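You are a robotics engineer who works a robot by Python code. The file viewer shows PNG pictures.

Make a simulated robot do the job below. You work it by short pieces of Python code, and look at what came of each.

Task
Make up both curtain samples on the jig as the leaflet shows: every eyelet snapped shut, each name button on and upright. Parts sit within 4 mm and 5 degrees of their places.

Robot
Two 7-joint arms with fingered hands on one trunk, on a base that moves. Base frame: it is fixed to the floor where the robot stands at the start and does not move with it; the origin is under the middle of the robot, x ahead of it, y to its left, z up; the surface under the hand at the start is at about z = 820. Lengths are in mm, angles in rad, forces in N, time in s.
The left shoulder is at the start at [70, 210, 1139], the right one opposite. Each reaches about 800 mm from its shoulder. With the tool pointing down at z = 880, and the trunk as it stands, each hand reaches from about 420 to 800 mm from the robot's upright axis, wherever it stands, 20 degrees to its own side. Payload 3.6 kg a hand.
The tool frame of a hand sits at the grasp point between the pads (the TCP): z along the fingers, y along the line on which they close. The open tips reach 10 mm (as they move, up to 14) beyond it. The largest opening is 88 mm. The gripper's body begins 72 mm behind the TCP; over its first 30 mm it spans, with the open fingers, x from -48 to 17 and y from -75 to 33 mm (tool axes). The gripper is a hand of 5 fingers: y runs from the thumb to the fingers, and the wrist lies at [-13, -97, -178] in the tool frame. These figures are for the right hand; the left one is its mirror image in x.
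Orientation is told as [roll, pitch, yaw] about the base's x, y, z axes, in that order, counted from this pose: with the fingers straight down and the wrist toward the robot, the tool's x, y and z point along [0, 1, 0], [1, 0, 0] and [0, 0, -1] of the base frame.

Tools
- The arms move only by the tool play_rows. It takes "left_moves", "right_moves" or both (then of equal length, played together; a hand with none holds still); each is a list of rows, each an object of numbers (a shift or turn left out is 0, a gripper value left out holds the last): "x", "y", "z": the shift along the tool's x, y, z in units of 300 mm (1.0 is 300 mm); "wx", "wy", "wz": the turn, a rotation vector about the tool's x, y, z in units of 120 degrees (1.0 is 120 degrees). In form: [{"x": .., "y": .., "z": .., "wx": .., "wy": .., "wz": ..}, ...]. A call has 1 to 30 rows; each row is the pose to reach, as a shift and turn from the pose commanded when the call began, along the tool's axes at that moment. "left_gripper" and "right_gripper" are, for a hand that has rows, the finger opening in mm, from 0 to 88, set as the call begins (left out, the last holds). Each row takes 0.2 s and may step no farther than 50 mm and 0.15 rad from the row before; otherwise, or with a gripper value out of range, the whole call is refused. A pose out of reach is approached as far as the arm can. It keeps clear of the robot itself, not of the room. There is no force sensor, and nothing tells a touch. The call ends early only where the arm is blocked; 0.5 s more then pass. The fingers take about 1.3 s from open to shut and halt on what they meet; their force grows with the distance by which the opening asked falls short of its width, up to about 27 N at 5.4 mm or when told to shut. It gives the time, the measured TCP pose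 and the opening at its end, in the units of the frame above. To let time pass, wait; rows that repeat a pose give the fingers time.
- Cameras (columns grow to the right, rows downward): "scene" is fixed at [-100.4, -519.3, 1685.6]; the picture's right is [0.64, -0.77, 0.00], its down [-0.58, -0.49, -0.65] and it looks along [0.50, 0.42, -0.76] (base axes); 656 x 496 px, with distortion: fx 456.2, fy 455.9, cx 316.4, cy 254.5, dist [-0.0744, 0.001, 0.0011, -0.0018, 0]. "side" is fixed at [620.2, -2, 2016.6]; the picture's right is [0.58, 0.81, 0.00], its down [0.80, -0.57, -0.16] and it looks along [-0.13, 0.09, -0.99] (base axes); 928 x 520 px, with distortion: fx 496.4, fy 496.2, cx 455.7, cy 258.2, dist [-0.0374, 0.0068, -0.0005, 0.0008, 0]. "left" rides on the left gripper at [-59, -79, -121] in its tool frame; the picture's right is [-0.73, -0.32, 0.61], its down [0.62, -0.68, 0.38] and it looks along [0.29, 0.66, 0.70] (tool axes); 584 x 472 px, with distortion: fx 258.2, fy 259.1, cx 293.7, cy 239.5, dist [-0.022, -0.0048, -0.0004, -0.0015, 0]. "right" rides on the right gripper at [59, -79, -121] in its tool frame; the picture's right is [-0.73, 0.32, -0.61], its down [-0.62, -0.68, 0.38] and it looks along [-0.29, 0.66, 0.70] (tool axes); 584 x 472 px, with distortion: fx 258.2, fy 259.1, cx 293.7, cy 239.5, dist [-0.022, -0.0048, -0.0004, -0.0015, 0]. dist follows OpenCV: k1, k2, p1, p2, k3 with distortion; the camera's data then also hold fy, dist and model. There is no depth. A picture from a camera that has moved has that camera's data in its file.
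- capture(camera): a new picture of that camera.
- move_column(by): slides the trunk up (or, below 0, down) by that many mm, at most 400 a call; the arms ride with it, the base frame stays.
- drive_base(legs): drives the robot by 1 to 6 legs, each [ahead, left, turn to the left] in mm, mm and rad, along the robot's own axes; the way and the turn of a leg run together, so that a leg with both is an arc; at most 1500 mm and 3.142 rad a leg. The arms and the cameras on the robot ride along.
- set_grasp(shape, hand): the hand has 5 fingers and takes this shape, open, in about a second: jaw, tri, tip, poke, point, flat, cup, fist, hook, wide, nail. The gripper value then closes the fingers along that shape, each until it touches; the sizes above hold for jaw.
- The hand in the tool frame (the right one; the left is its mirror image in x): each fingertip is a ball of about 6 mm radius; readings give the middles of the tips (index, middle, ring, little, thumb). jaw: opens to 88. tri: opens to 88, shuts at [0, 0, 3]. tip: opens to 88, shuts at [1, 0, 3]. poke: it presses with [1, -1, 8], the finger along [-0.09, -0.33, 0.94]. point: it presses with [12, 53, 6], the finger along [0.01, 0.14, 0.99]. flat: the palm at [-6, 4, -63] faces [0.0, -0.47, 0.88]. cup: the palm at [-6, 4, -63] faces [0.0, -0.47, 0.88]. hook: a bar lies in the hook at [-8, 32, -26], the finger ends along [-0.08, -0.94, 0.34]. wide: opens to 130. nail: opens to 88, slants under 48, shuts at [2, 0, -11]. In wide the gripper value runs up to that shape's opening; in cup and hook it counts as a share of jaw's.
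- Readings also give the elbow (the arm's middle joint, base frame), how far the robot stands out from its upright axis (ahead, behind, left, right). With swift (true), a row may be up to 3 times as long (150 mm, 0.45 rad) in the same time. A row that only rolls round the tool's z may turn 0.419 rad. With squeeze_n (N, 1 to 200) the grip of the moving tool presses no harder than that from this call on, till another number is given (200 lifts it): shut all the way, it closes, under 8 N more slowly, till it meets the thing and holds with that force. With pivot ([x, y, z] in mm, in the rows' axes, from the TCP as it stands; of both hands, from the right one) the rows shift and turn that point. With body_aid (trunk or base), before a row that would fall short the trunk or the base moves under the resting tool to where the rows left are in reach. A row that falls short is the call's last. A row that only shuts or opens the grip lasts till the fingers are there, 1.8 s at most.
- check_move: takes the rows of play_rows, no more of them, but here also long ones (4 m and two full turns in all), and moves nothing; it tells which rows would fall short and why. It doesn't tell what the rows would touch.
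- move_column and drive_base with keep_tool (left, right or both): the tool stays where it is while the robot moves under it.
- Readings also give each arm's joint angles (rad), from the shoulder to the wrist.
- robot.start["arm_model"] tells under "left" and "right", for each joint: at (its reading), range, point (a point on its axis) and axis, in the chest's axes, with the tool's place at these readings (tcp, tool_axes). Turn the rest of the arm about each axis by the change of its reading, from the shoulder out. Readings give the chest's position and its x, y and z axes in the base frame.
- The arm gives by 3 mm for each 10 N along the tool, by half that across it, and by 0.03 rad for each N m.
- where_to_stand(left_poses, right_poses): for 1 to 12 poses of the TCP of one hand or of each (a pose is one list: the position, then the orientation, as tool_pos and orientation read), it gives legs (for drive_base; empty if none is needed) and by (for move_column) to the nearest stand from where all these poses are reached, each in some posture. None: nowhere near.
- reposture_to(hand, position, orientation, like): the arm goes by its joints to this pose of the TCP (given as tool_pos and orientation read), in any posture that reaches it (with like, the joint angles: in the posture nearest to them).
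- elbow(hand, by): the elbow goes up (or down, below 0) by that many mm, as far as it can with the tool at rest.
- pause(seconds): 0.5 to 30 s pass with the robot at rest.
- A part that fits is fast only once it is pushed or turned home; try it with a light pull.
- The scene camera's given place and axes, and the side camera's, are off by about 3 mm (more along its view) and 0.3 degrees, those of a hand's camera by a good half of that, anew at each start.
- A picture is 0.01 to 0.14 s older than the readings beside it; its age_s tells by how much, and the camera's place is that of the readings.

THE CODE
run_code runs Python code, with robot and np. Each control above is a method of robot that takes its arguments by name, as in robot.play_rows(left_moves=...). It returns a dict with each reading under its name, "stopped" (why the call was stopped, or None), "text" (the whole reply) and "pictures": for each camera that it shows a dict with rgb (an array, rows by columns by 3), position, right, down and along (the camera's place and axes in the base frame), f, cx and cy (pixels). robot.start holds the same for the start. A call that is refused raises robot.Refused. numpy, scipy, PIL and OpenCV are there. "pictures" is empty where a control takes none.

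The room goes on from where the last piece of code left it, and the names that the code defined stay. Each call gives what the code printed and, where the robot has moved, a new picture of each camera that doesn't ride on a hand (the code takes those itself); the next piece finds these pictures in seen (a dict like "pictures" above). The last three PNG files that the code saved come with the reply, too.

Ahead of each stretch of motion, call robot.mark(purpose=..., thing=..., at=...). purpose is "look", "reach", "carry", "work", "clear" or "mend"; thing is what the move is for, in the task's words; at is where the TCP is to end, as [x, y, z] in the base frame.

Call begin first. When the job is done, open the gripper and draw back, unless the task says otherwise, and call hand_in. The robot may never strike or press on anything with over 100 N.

Request:
begin()

```text
The code runs in /workdir/runs/start0.
clock: 0.0
left_tool_pos: [415.1, 387.7, 1069.1]
left_orientation: [0.0, 0.002, -0.001]
left_grip_width: 87.6
left_shape: jaw
left_fingertips: [[-5.6, 48.6, 2.0], [9.0, 50.7, 3.2], [23.1, 50.0, 0.1], [35.6, 48.1, -16.0], [-0.7, -50.2, 1.0]]
left_joint angles: [-0.723, 1.477, 1.166, 2.176, 1.438, -1.414, 0.525]
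left_elbow: [77.2, 517.4, 1131.0]
right_tool_pos: [567.4, -32.0, 1106.9]
right_orientation: [-0.002, 0.001, 0.001]
right_grip_width: 87.4
right_shape: jaw
right_fingertips: [[5.6, 49.1, 2.1], [-8.8, 50.5, 2.9], [-22.6, 50.5, -0.1], [-36.5, 48.3, -16.4], [-0.2, -50.2, 1.6]]
right_joint angles: [1.983, 0.41, -1.649, 1.618, 1.346, -1.412, 1.234]
right_elbow: [340.5, -306.5, 1254.7]
trunk travel left (down, up): [-675.0, 265.0]
robot x, y, heading: [-1.1, 0.1, -0.005]
stands out: [632.0, 267.0, 585.0, 368.0]
chest position: [2.6, 1.3, 1138.0]
chest axes: [[1.0, 0.0, -0.0024], [0.0, 1.0, -0.0013], [0.0024, 0.0013, 1.0]]
at 0 s; pictures: scene, side
```

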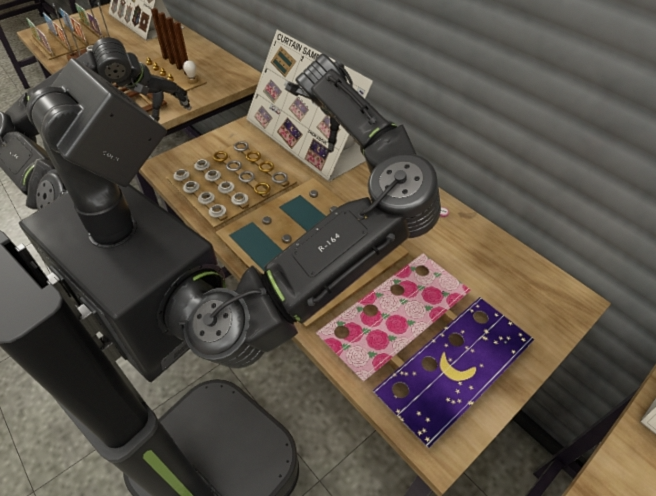

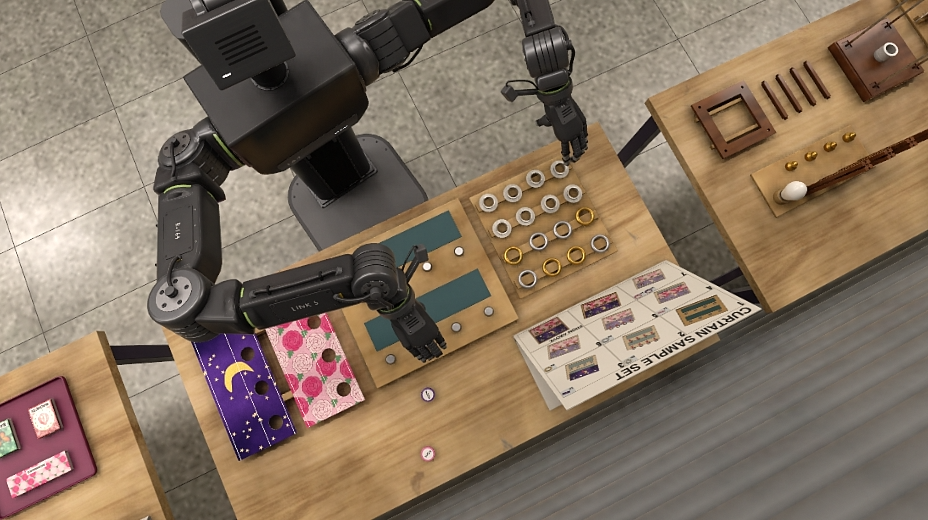

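```python
from PIL import Image
import cv2, json
print(robot.start.keys())
for k,v in robot.start.items():
    if k not in ('pictures','text'): print(k, v)
P={}
for c in ['scene','side','left','right']:
    r=robot.capture(camera=c)
    p=r['pictures'][c]; P[c]=p
    print(c,{k:v for k,v in p.items() if k!='rgb'})
def save(im,name,box=None,s=1):
    I=Image.fromarray(im)
    if box: I=I.crop(box)
    if s!=1: I=I.resize((int(I.width*s),int(I.height*s)),Image.LANCZOS)
    I.save(name)
save(P['left']['rgb'],'l.png',s=2)
save(P['right']['rgb'],'r.png',s=2)
save(P['side']['rgb'][::-1,::-1].copy(),'s.png',box=(150,90,430,280),s=5)
```

```text
dict_keys(['stopped', 'text', 'clock', 'left_tool_pos', 'left_orientation', 'left_grip_width', 'left_shape', 'left_fingertips', 'left_joint angles', 'left_elbow', 'right_tool_pos', 'right_orientation', 'right_grip_width', 'right_shape', 'right_fingertips', 'right_joint angles', 'right_elbow', 'trunk travel left (down, up)', 'robot x, y, heading', 'stands out', 'chest position', 'chest axes', 'pictures', 'arm_model'])
stopped None
clock 0.0
left_tool_pos [415.1, 387.7, 1069.1]
left_orientation [0.0, 0.002, -0.001]
left_grip_width 87.6
left_shape jaw
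left_fingertips [[-5.6, 48.6, 2.0], [9.0, 50.7, 3.2], [23.1, 50.0, 0.1], [35.6, 48.1, -16.0], [-0.7, -50.2, 1.0]]
left_joint angles [-0.723, 1.477, 1.166, 2.176, 1.438, -1.414, 0.525]
left_elbow [77.2, 517.4, 1131.0]
right_tool_pos [567.4, -32.0, 1106.9]
right_orientation [-0.002, 0.001, 0.001]
right_grip_width 87.4
right_shape jaw
right_fingertips [[5.6, 49.1, 2.1], [-8.8, 50.5, 2.9], [-22.6, 50.5, -0.1], [-36.5, 48.3, -16.4], [-0.2, -50.2, 1.6]]
right_joint angles [1.983, 0.41, -1.649, 1.618, 1.346, -1.412, 1.234]
right_elbow [340.5, -306.5, 1254.7]
trunk travel left (down, up) [-675.0, 265.0]
robot x, y, heading [-1.1, 0.1, -0.005]
stands out [632.0, 267.0, 585.0, 368.0]
chest position [2.6, 1.3, 1138.0]
chest axes [[1.0, 0.0, -0.0024], [0.0, 1.0, -0.0013], [0.0024, 0.0013, 1.0]]
arm_model {'left': {'at': [-0.72239, 1.47585, 1.16605, 2.17643, 1.43745, -1.41424, 0.52465], 'range': [[-1.15192, 2.96706], [-0.40143, 2.56563], [-2.56563, 2.56563], [0.03491, 2.51327], [-2.86234, 2.86234], [-1.41372, 1.41372], [-3.00197, 3.00197]], 'point': [[67.3, 140.9, 0.5], [67.3, 208.9, 0.6], [61.5, 300.5, -5.9], [74.3, 516.8, -8.5], [159.9, 495.9, 33.5], [313.4, 397.8, 111.1], [346.7, 397.8, 67.3]], 'axis': [[0.0, -1.0, -0.0013], [0.7518, 0.0008, -0.6594], [0.0626, -0.9956, 0.0701], [0.4325, -0.0362, -0.9009], [-0.7751, 0.4955, -0.3921], [-0.3989, -0.865, -0.3044], [-0.6049, -0.0013, 0.7963]], 'slides': [False, False, False, False, False, False, False], 'tcp': [411.0, 385.5, -66.3], 'tool_axes': [[0.0001, 1.0, 0.0017], [1.0, -0.0001, 0.0038], [0.0038, 0.0017, -1.0]]}, 'right': {'at': [1.98322, 0.41085, -1.64864, 1.61775, 1.34547, -1.41197, 1.2336], 'range': [[-1.15192, 2.96706], [-0.40143, 2.56563], [-2.56563, 2.56563], [0.03491, 2.51327], [-2.86234, 2.86234], [-1.41372, 1.41372], [-3.00197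, 3.00197]], 'point': [[67.3, -143.8, 0.1], [67.3, -211.7, 0.0], [144.5, -248.5, 34.0], [336.2, -307.8, 115.9], [394.3, -231.4, 133.5], [464.8, -46.9, 148.0], [498.1, -46.8, 104.2]], 'axis': [[0.0, -1.0, -0.0013], [0.403, 0.0012, -0.9152], [0.839, -0.3999, 0.369], [-0.3734, 0.0701, 0.925], [0.356, 0.9316, 0.073], [0.7516, -0.3319, 0.5701], [0.6047, 0.0012, -0.7965]], 'slides': [False, False, False, False, False, False, False], 'tcp': [562.3, -34.0, -29.5], 'tool_axes': [[0.0001, 1.0, 0.0016], [1.0, -0.0001, 0.0036], [0.0036, 0.0016, -1.0]]}}
scene {'position': array([-100.4, -519.3, 1685.6]), 'right': array([ 0.6438, -0.7652,  0.    ]), 'down': array([-0.5826, -0.4902, -0.6483]), 'along': array([ 0.4961,  0.4174, -0.7614]), 'f': 456.2, 'cx': 316.4, 'cy': 254.5, 'fy': 455.9, 'dist': array([-0.0744,  0.001 ,  0.0011, -0.0018,  0.    ]), 'model': 'radial', 'age_s': 0.093}
side {'position': array([ 6.2020e+02, -2.0000e+00,  2.0166e+03]), 'right': array([0.5819, 0.8133, 0.    ]), 'down': array([ 0.8029, -0.5744, -0.1596]), 'along': array([-0.1298,  0.0929, -0.9872]), 'f': 496.4, 'cx': 455.7, 'cy': 258.2, 'fy': 496.2, 'dist': array([-0.0374,  0.0068, -0.0005,  0.0008,  0.    ]), 'model': 'radial', 'age_s': 0.109}
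left {'position': array([ 338.1,  329.1, 1190.7]), 'right': array([-0.3234, -0.7268, -0.606 ]), 'down': array([-0.6818,  0.623 , -0.3835]), 'along': array([ 0.6562,  0.2892, -0.697 ]), 'f': 258.2, 'cx': 293.7, 'cy': 239.5, 'fy': 259.1, 'dist': array([-0.022 , -0.0048, -0.0004, -0.0015,  0.    ]), 'model': 'radial', 'age_s': 0.088}
right {'position': array([ 489.8,   27.1, 1227.3]), 'right': array([ 0.3231, -0.7264,  0.6066]), 'down': array([-0.6811, -0.6235, -0.3839]), 'along': array([ 0.6571, -0.2891, -0.6961]), 'f': 258.2, 'cx': 293.7, 'cy': 239.5, 'fy': 259.1, 'dist': array([-0.022 , -0.0048, -0.0004, -0.0015,  0.    ]), 'model': 'radial', 'age_s': 0.112}
at 0 s; pictures: l.png, r.png, s.png
```

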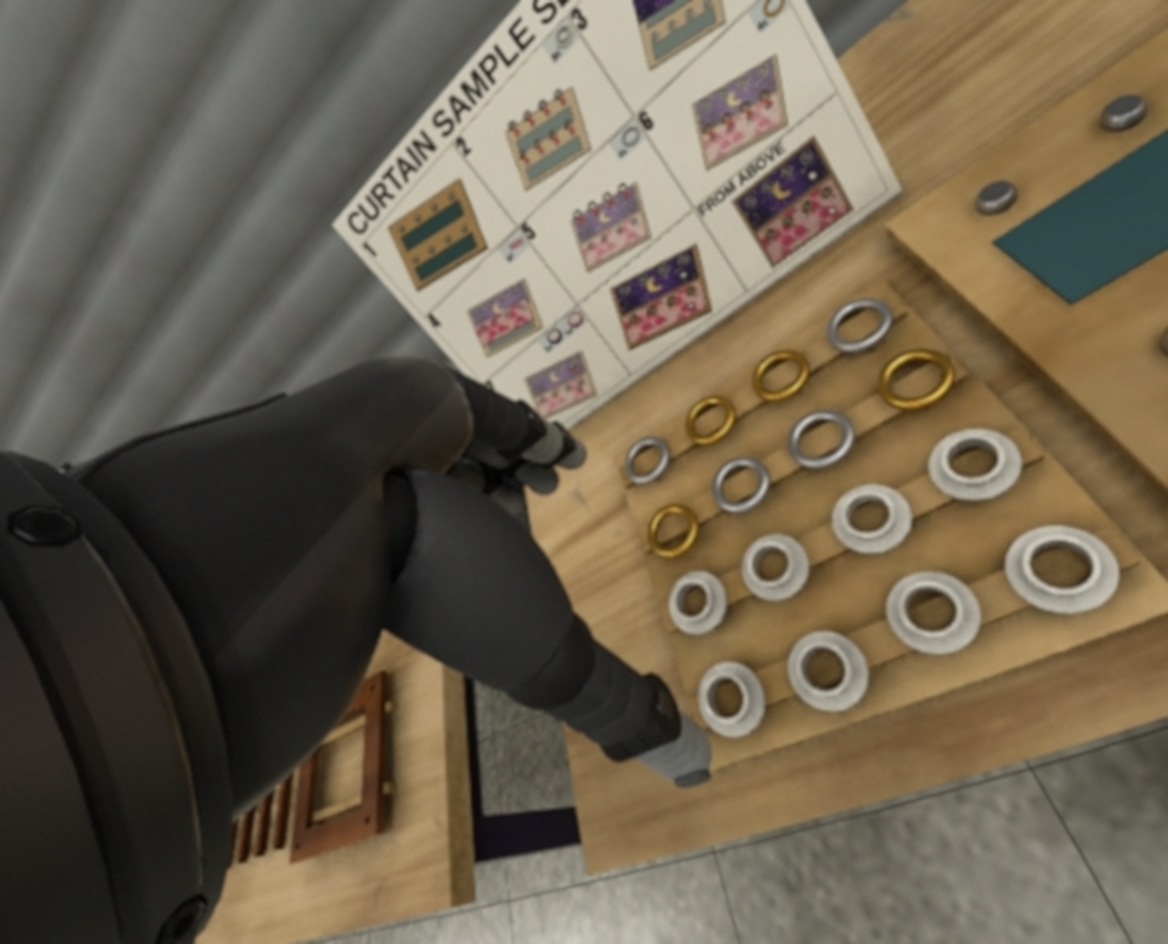

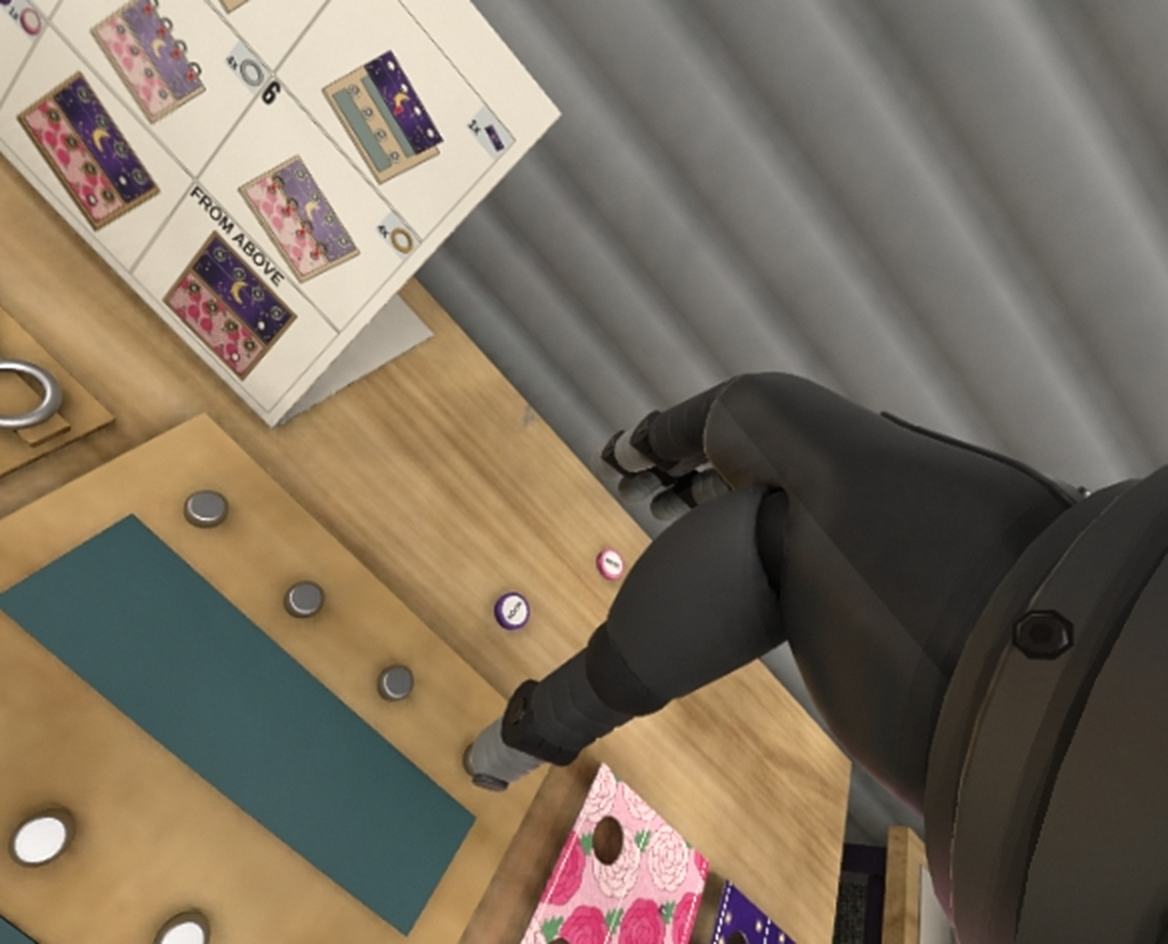

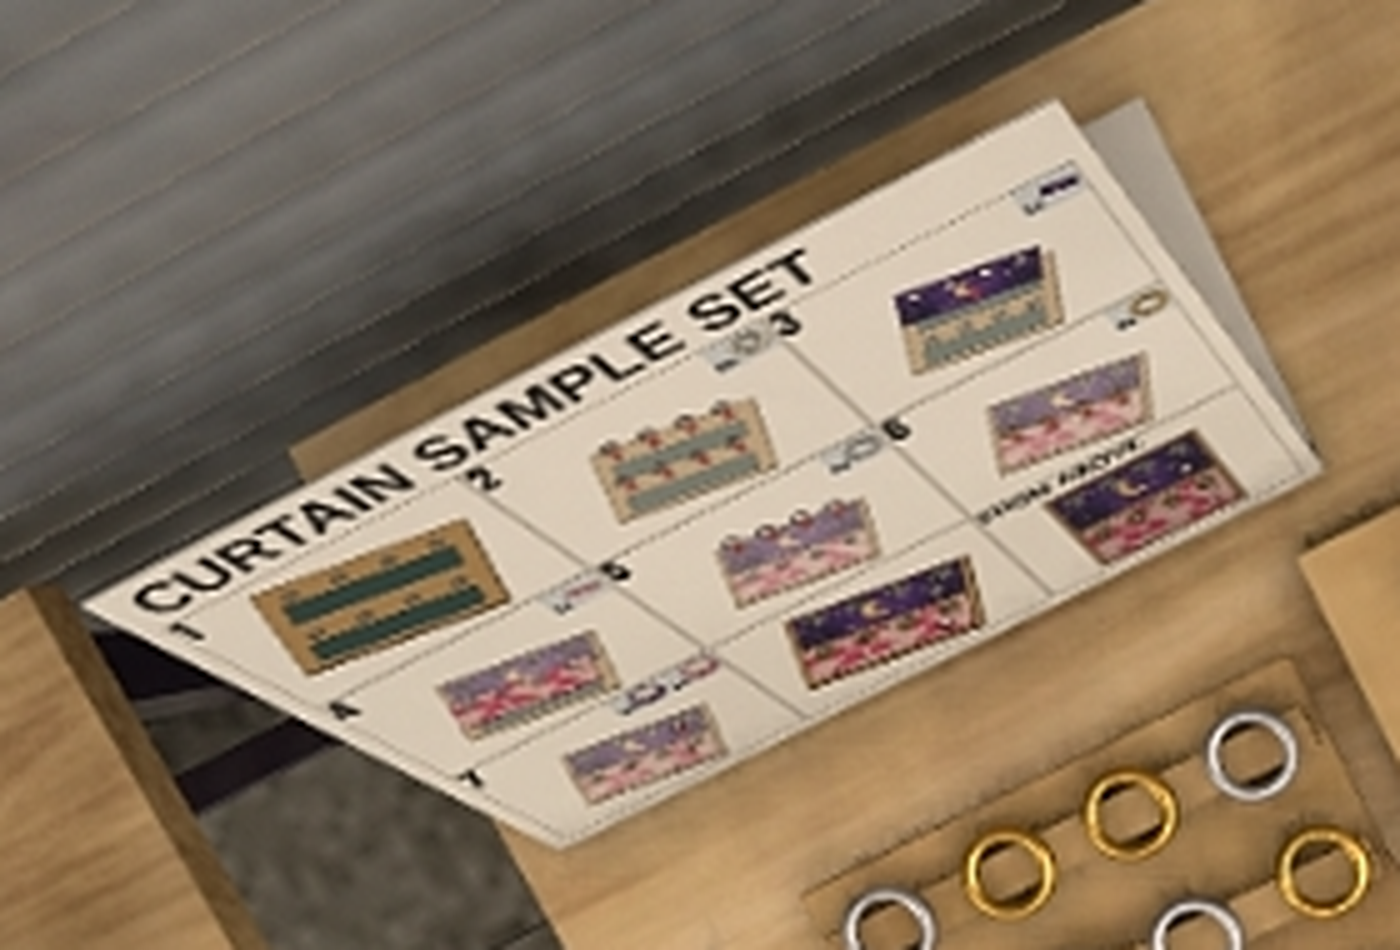

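```python
from scipy.spatial.transform import Rotation as Rot
np.set_printoptions(precision=1,suppress=True,linewidth=160)
def camR(p):
    R=np.array([p['right'],p['down'],p['along']],float)
    U,S,Vt=np.linalg.svd(R); return U@Vt
def camK(p): return np.array([[p['f'],0,p['cx']],[0,p.get('fy',p['f']),p['cy']],[0,0,1.]])
def proj(p,X):
    X=np.asarray(X,float); sh=X.shape[:-1]
    Y=(X.reshape(-1,3)-p['position'])@camR(p).T
    z=np.maximum(Y[:,2],1e-3); x=Y[:,0]/z; y=Y[:,1]/z
    k1,k2,p1,p2,k3=p['dist']; r2=np.minimum(x*x+y*y,4)
    d=1+k1*r2+k2*r2**2+k3*r2**3
    xd=x*d+2*p1*x*y+p2*(r2+2*x*x); yd=y*d+p1*(r2+2*y*y)+2*p2*x*y
    return np.stack([p['f']*xd+p['cx'],p['fy']*yd+p['cy']],-1).reshape(*sh,2)
def ray(p,uv):
    uv=np.asarray(uv,float).reshape(-1,1,2)
    n=cv2.undistortPointsIter(uv,camK(p),np.array(p['dist'],float),None,None,(cv2.TERM_CRITERIA_COUNT|cv2.TERM_CRITERIA_EPS,50,1e-9)).reshape(-1,2)
    d=np.c_[n,np.ones(len(n))]@camR(p)
    return d/np.linalg.norm(d,axis=1,keepdims=True)
def onz(p,uv,z):
    d=ray(p,uv); t=(z-p['position'][2])/d[:,2]
    o=p['position']+d*t[:,None]
    return o[0] if np.ndim(uv)==1 else o
def tri(obs):
    A=np.zeros((3,3));b=np.zeros(3)
    for p,uv in obs:
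        d=ray(p,uv)[0]; M=np.eye(3)-np.outer(d,d); A+=M; b+=M@p['position']
    X=np.linalg.solve(A,b)
    return X,[np.round(proj(p,X)-np.array(uv),1) for p,uv in obs]
def ortho(p,x0,x1,y0,y1,z,s=2,grid=50,name=None):
    # image: up = +x, left = +y
    xs=x1-(np.arange(int((x1-x0)*s))+0.5)/s; ys=y1-(np.arange(int((y1-y0)*s))+.5)/s
    X,Y=np.meshgrid(xs,ys,indexing='ij')
    uv=proj(p,np.stack([X,Y,np.full_like(X,z)],-1)).astype(np.float32)
    im=cv2.remap(p['rgb'],uv[...,0],uv[...,1],cv2.INTER_CUBIC)
    if grid:
        for gx in np.arange(np.ceil(x0/grid)*grid,x1,grid):
            r=int((x1-gx)*s); cv2.line(im,(0,r),(12,r),(0,255,255),1); cv2.putText(im,str(int(gx)),(14,r+4),0,0.4,(0,255,255),1)
        for gy in np.arange(np.ceil(y0/grid)*grid,y1,grid):
            c=int((y1-gy)*s); cv2.line(im,(c,0),(c,12),(0,255,255),1); cv2.putText(im,str(int(gy)),(c-12,24),0,0.4,(0,255,255),1)
        for gx in np.arange(np.ceil(x0/grid)*grid,x1,grid):
            for gy in np.arange(np.ceil(y0/grid)*grid,y1,grid):
                cv2.circle(im,(int((y1-gy)*s),int((x1-gx)*s)),1,(0,255,255),-1)
    if name: Image.fromarray(im).save(name)
    return im
P0=dict(P)
ortho(P['side'],250,900,-600,500,820,s=1.4,name='o1.png')
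ortho(P['scene'],250,900,-600,500,820,s=1.4,name='o2.png')
ortho(P['right'],250,900,-600,500,820,s=1.4,name='o3.png');
```

```text
at 0 s; pictures: o1.png, o2.png, o3.png
```

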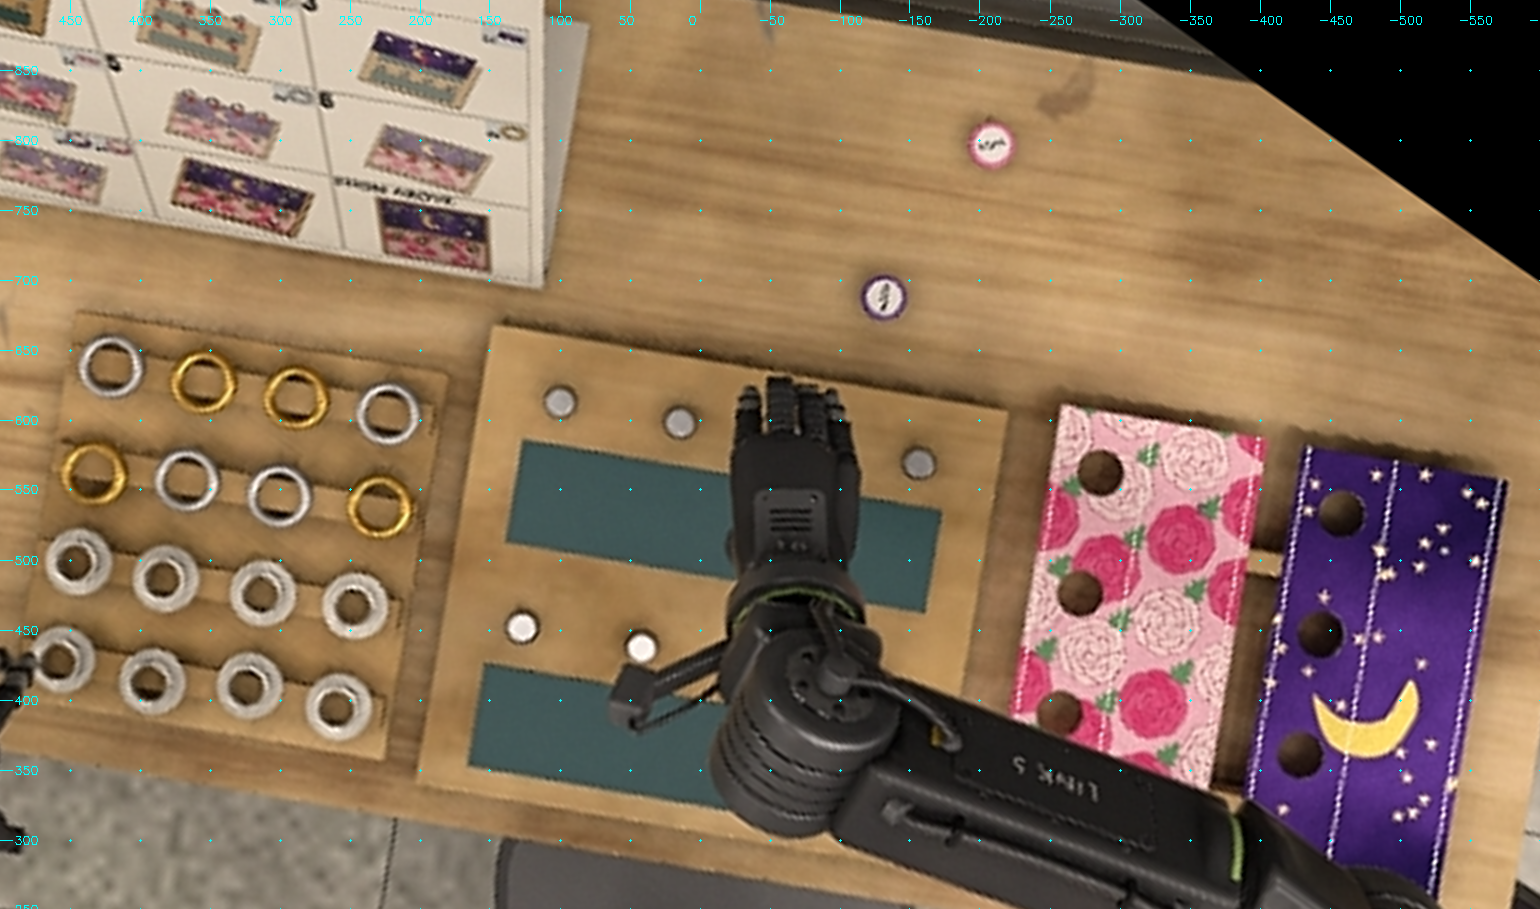

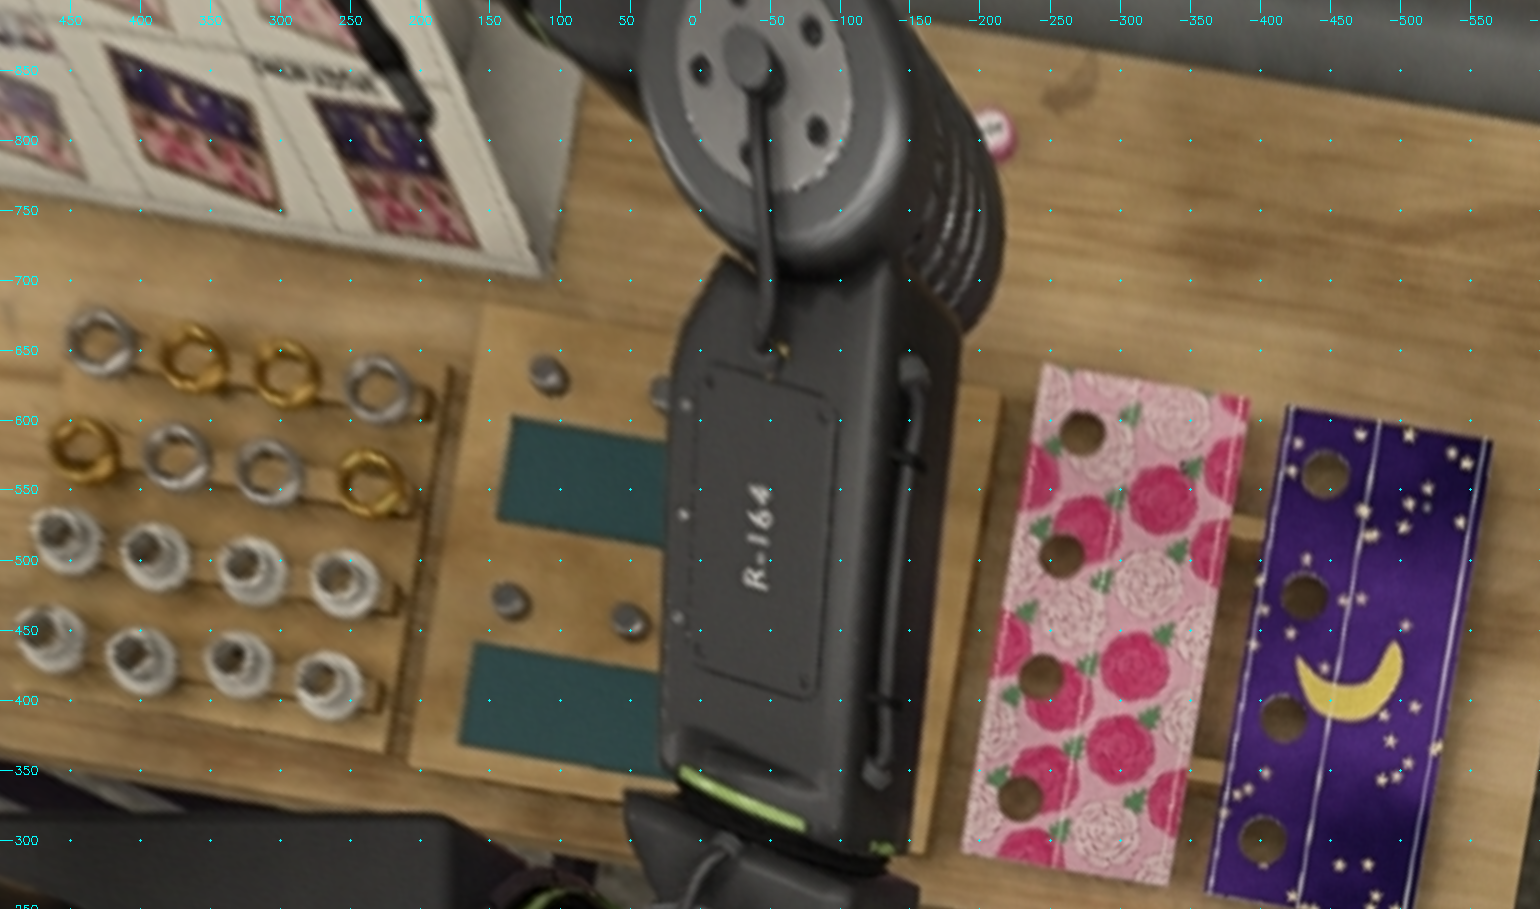

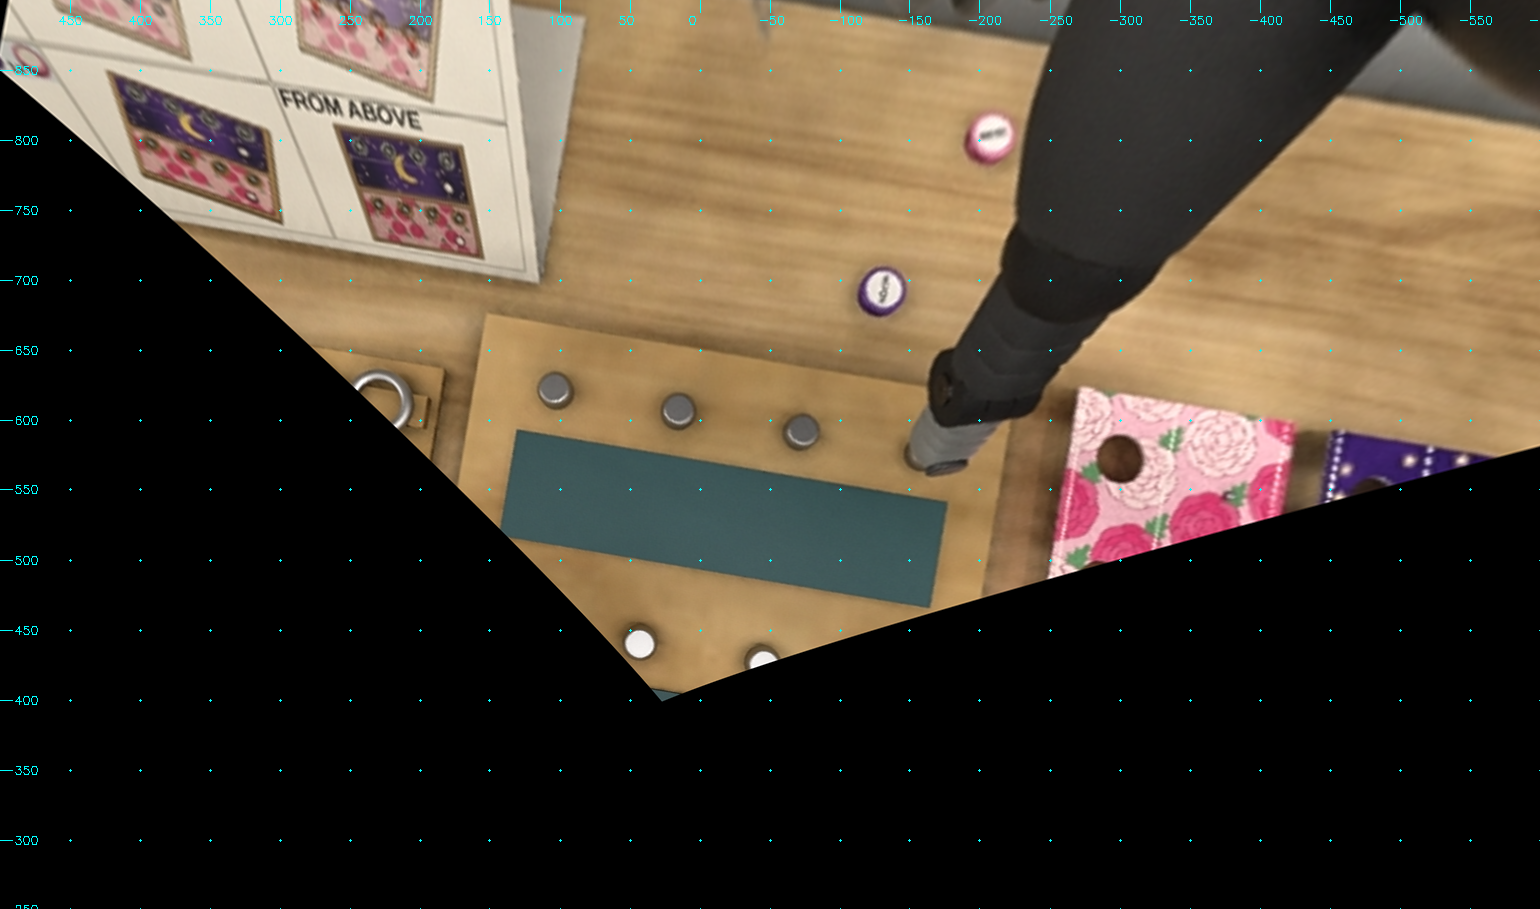

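```python
def s2(X,Y): return (927-(150+(X+.5)/5-.5),519-(90+(Y+.5)/5-.5))
def h2(X,Y): return ((X+.5)/2-.5,(Y+.5)/2-.5)
TL=tri([(P['side'],s2(82,603)),(P['left'],h2(332,224)),(P['scene'],(276,29))])
TR=tri([(P['side'],s2(1057,100)),(P['right'],h2(562,113)),(P['scene'],(376,82))])
BR=tri([(P['side'],s2(1322,467)),(P['right'],h2(272,427)),(P['left'],h2(902,190)),(P['scene'],(331,181))])
BL=tri([(P['side'],s2(558,848)),(P['scene'],(247,118))])
for t in (TL,TR,BR,BL): print(t)
LF=[t[0] for t in (TL,TR,BR,BL)]
def leaf(p,name,box=(0,0,1,1),W=1400):
    w=np.linalg.norm(LF[1]-LF[0]);h=np.linalg.norm(LF[2]-LF[1])
    H=int(W*h*(box[3]-box[1])/(w*(box[2]-box[0])))
    a,b=np.meshgrid(np.linspace(box[0],box[2],W),np.linspace(box[1],box[3],H))
    a=a[...,None];b=b[...,None]
    X=(LF[0]*(1-a)+LF[1]*a)*(1-b)+(LF[3]*(1-a)+LF[2]*a)*b
    uv=proj(p,X).astype(np.float32)
    im=cv2.remap(p['rgb'],uv[...,0],uv[...,1],cv2.INTER_LANCZOS4)
    Image.fromarray(im).save(name); return im
leaf(P['left'],'a.png');leaf(P['right'],'b.png');leaf(P['right'],'c.png',(0.3,0.65,1,1));
```

```text
(array([ 912.7,  497.5, 1087.6]), [array([0. , 0.2]), array([1.5, 0.2]), array([-0.5, -0.8])])
(array([ 846.3,   83.6, 1082.1]), [array([-0.,  3.]), array([1.6, 4.7]), array([-3.3, -1. ])])
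(array([698.2, 108.7, 823.9]), [array([-0.3,  1.9]), array([3.9, 1.4]), array([-0.,  1.]), array([-3. , -0.7])])
(array([767.8, 520.5, 827.9]), [array([-0.5,  1.7]), array([-1.2, -0.3])])
at 0 s; pictures: a.png, b.png, c.png
```

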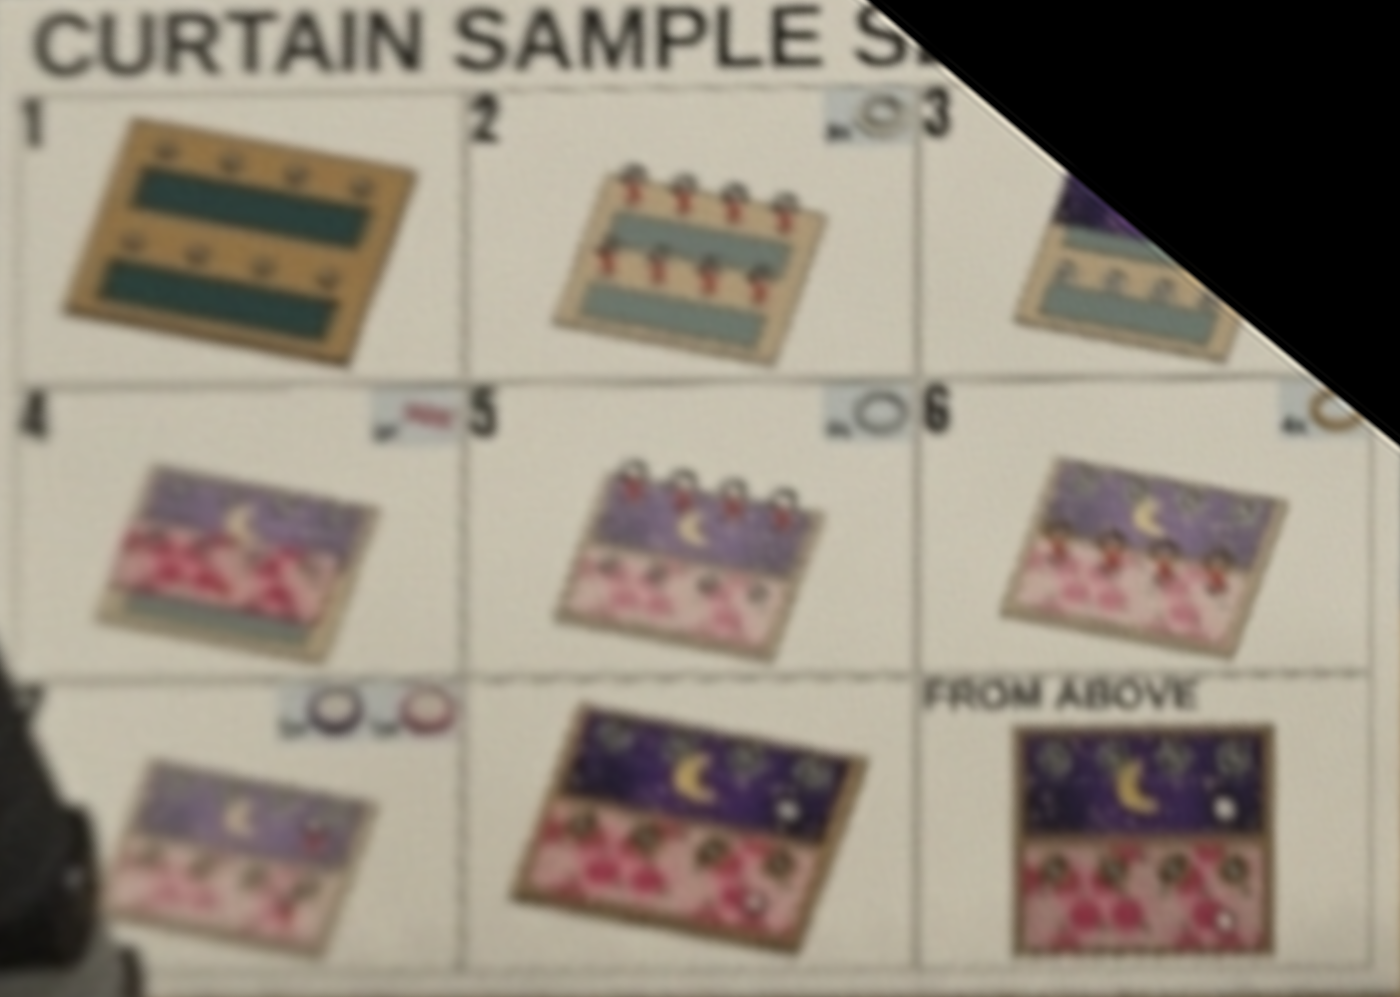

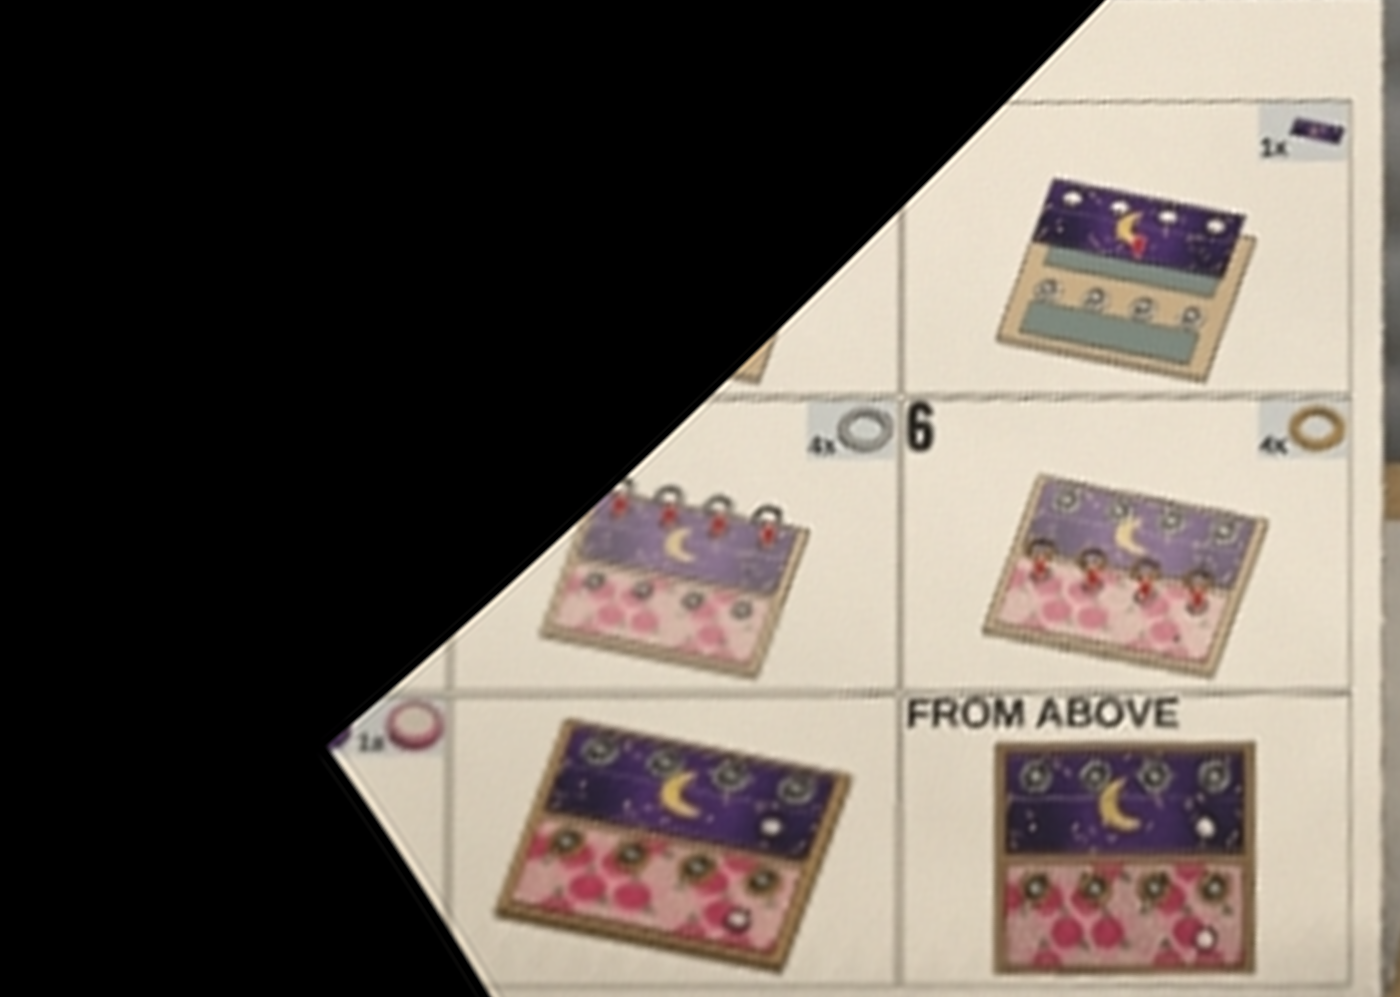

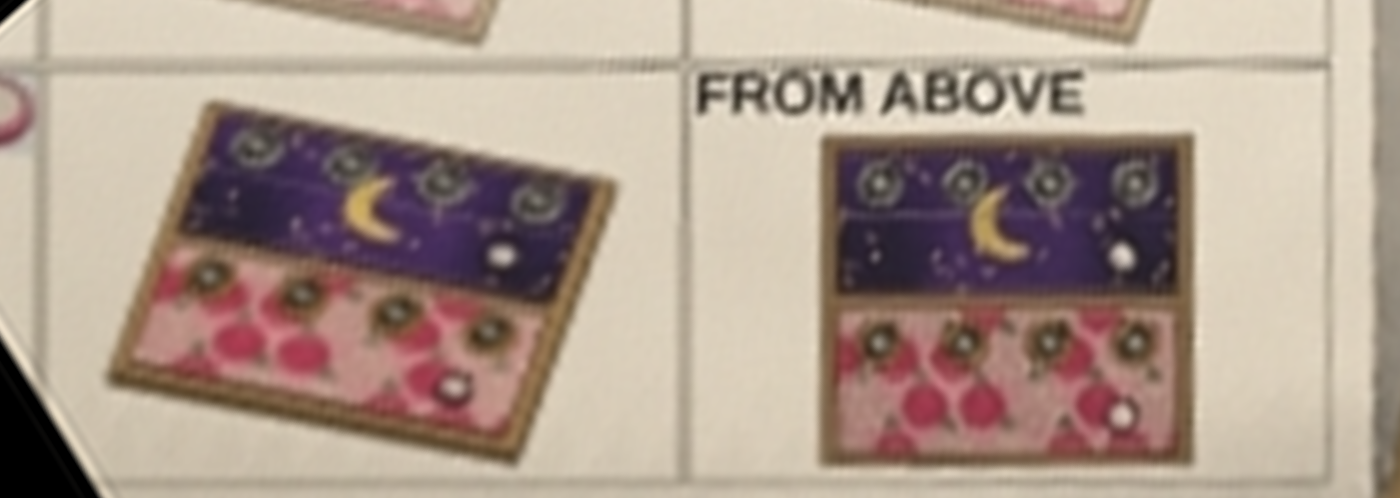

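```python
save(P['scene']['rgb'],'a.png',box=(290,230,560,470),s=5)
save(P['scene']['rgb'],'b.png',box=(160,125,340,285),s=7)
save(P['right']['rgb'],'c.png',box=(200,260,420,472),s=6)
```

```text
at 0 s; pictures: a.png, b.png, c.png
```

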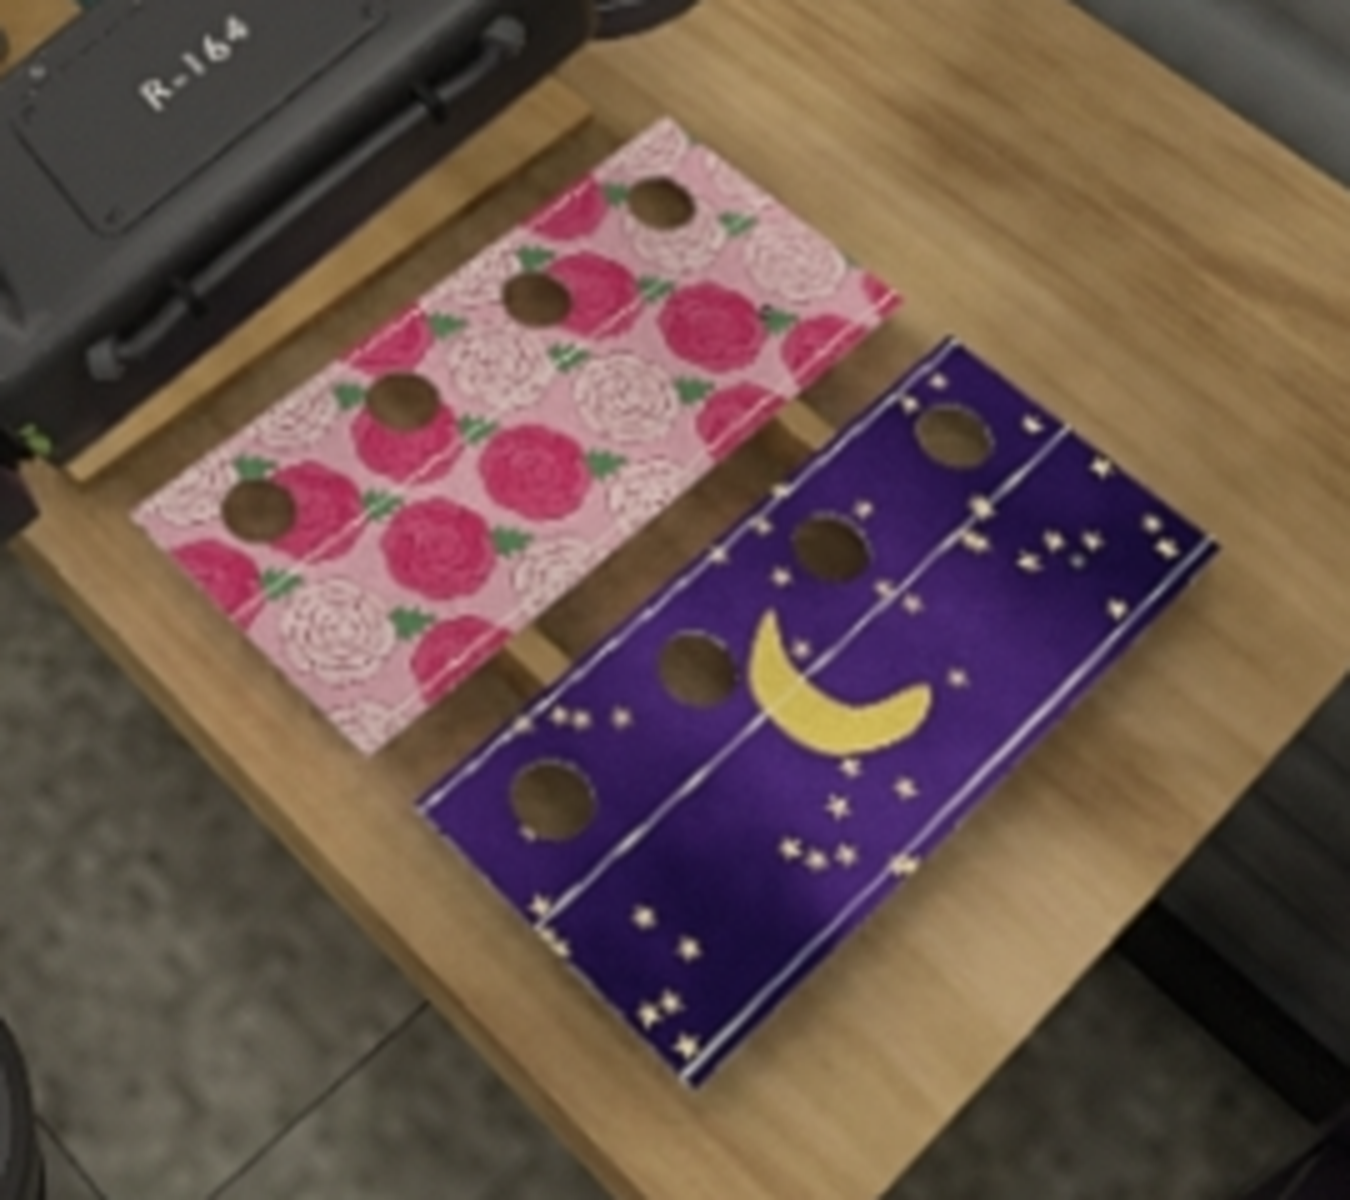

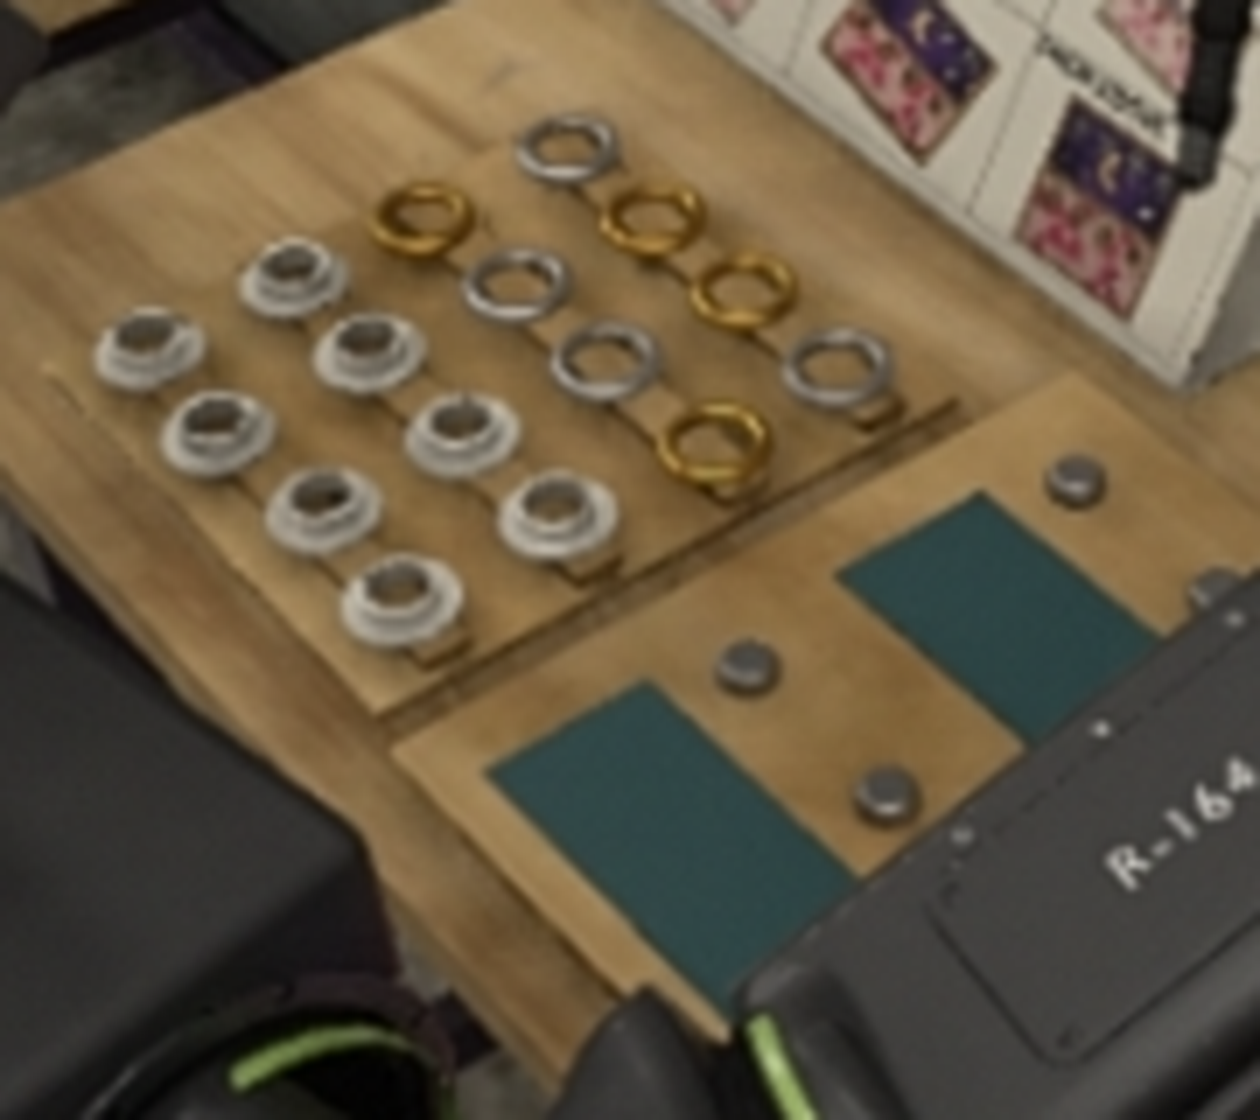

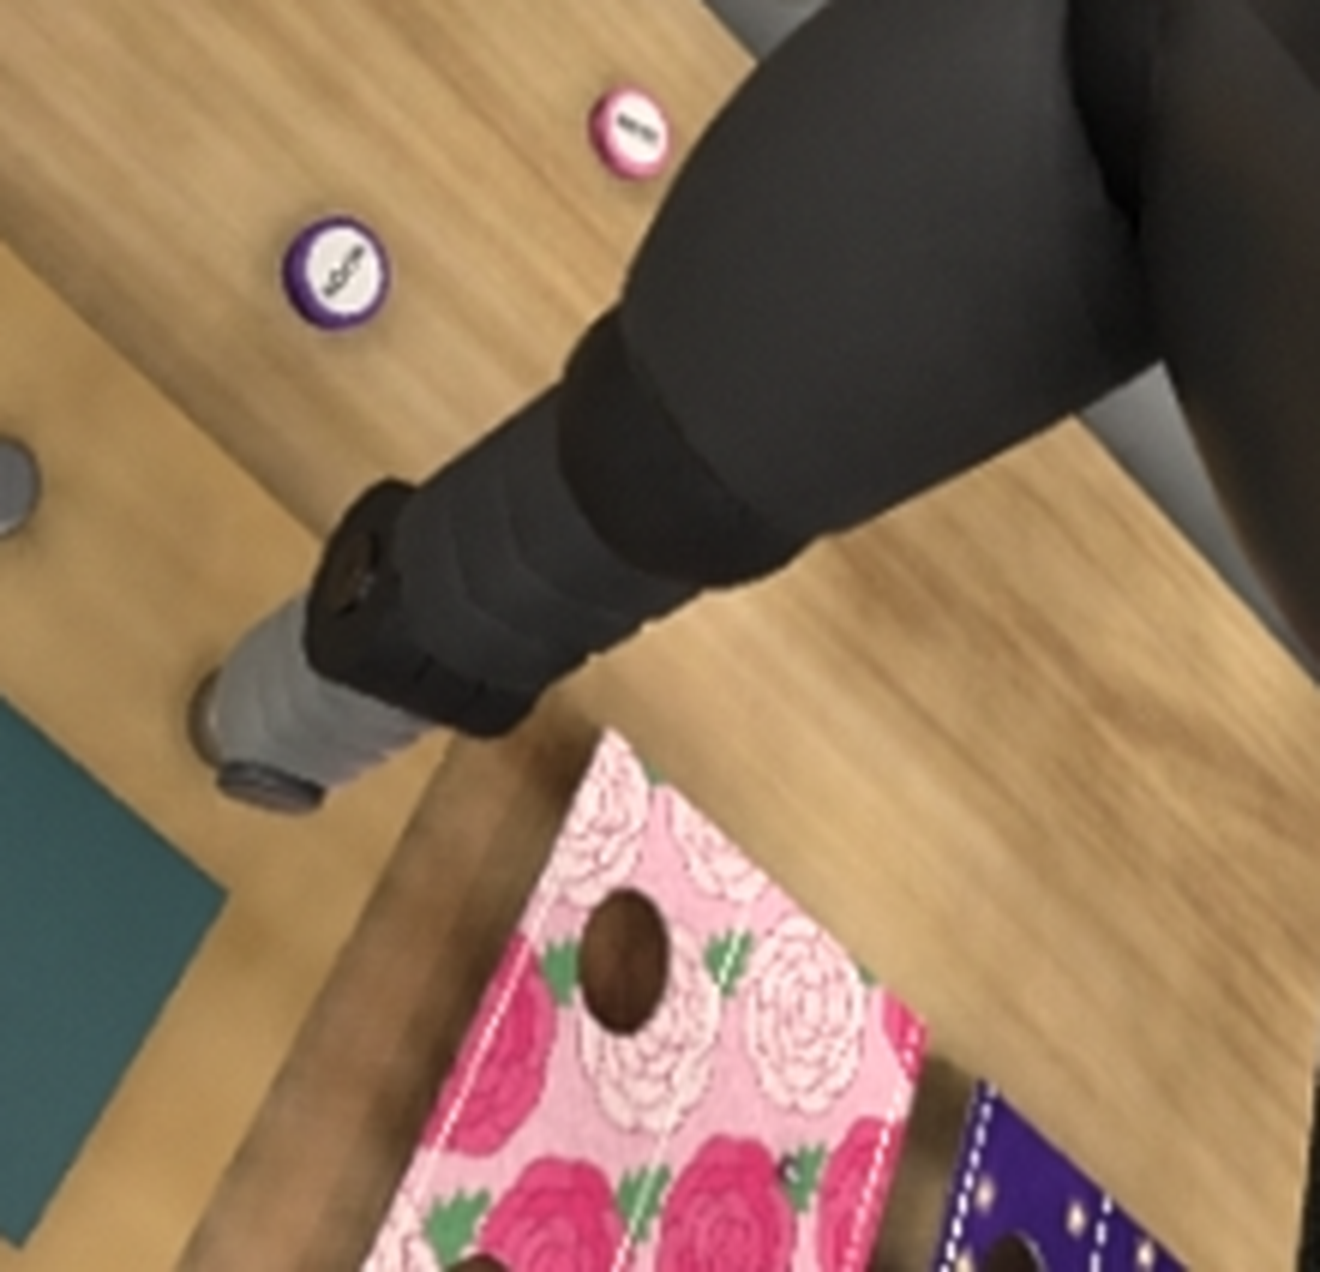

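```python
save(P['left']['rgb'],'a.png',box=(300,130,584,400),s=5)
save(P['side']['rgb'],'b.png',box=(170,290,460,480),s=5)
save(P['right']['rgb'],'c.png',box=(0,160,150,472),s=4)
```

```text
at 0 s; pictures: a.png, b.png, c.png
```

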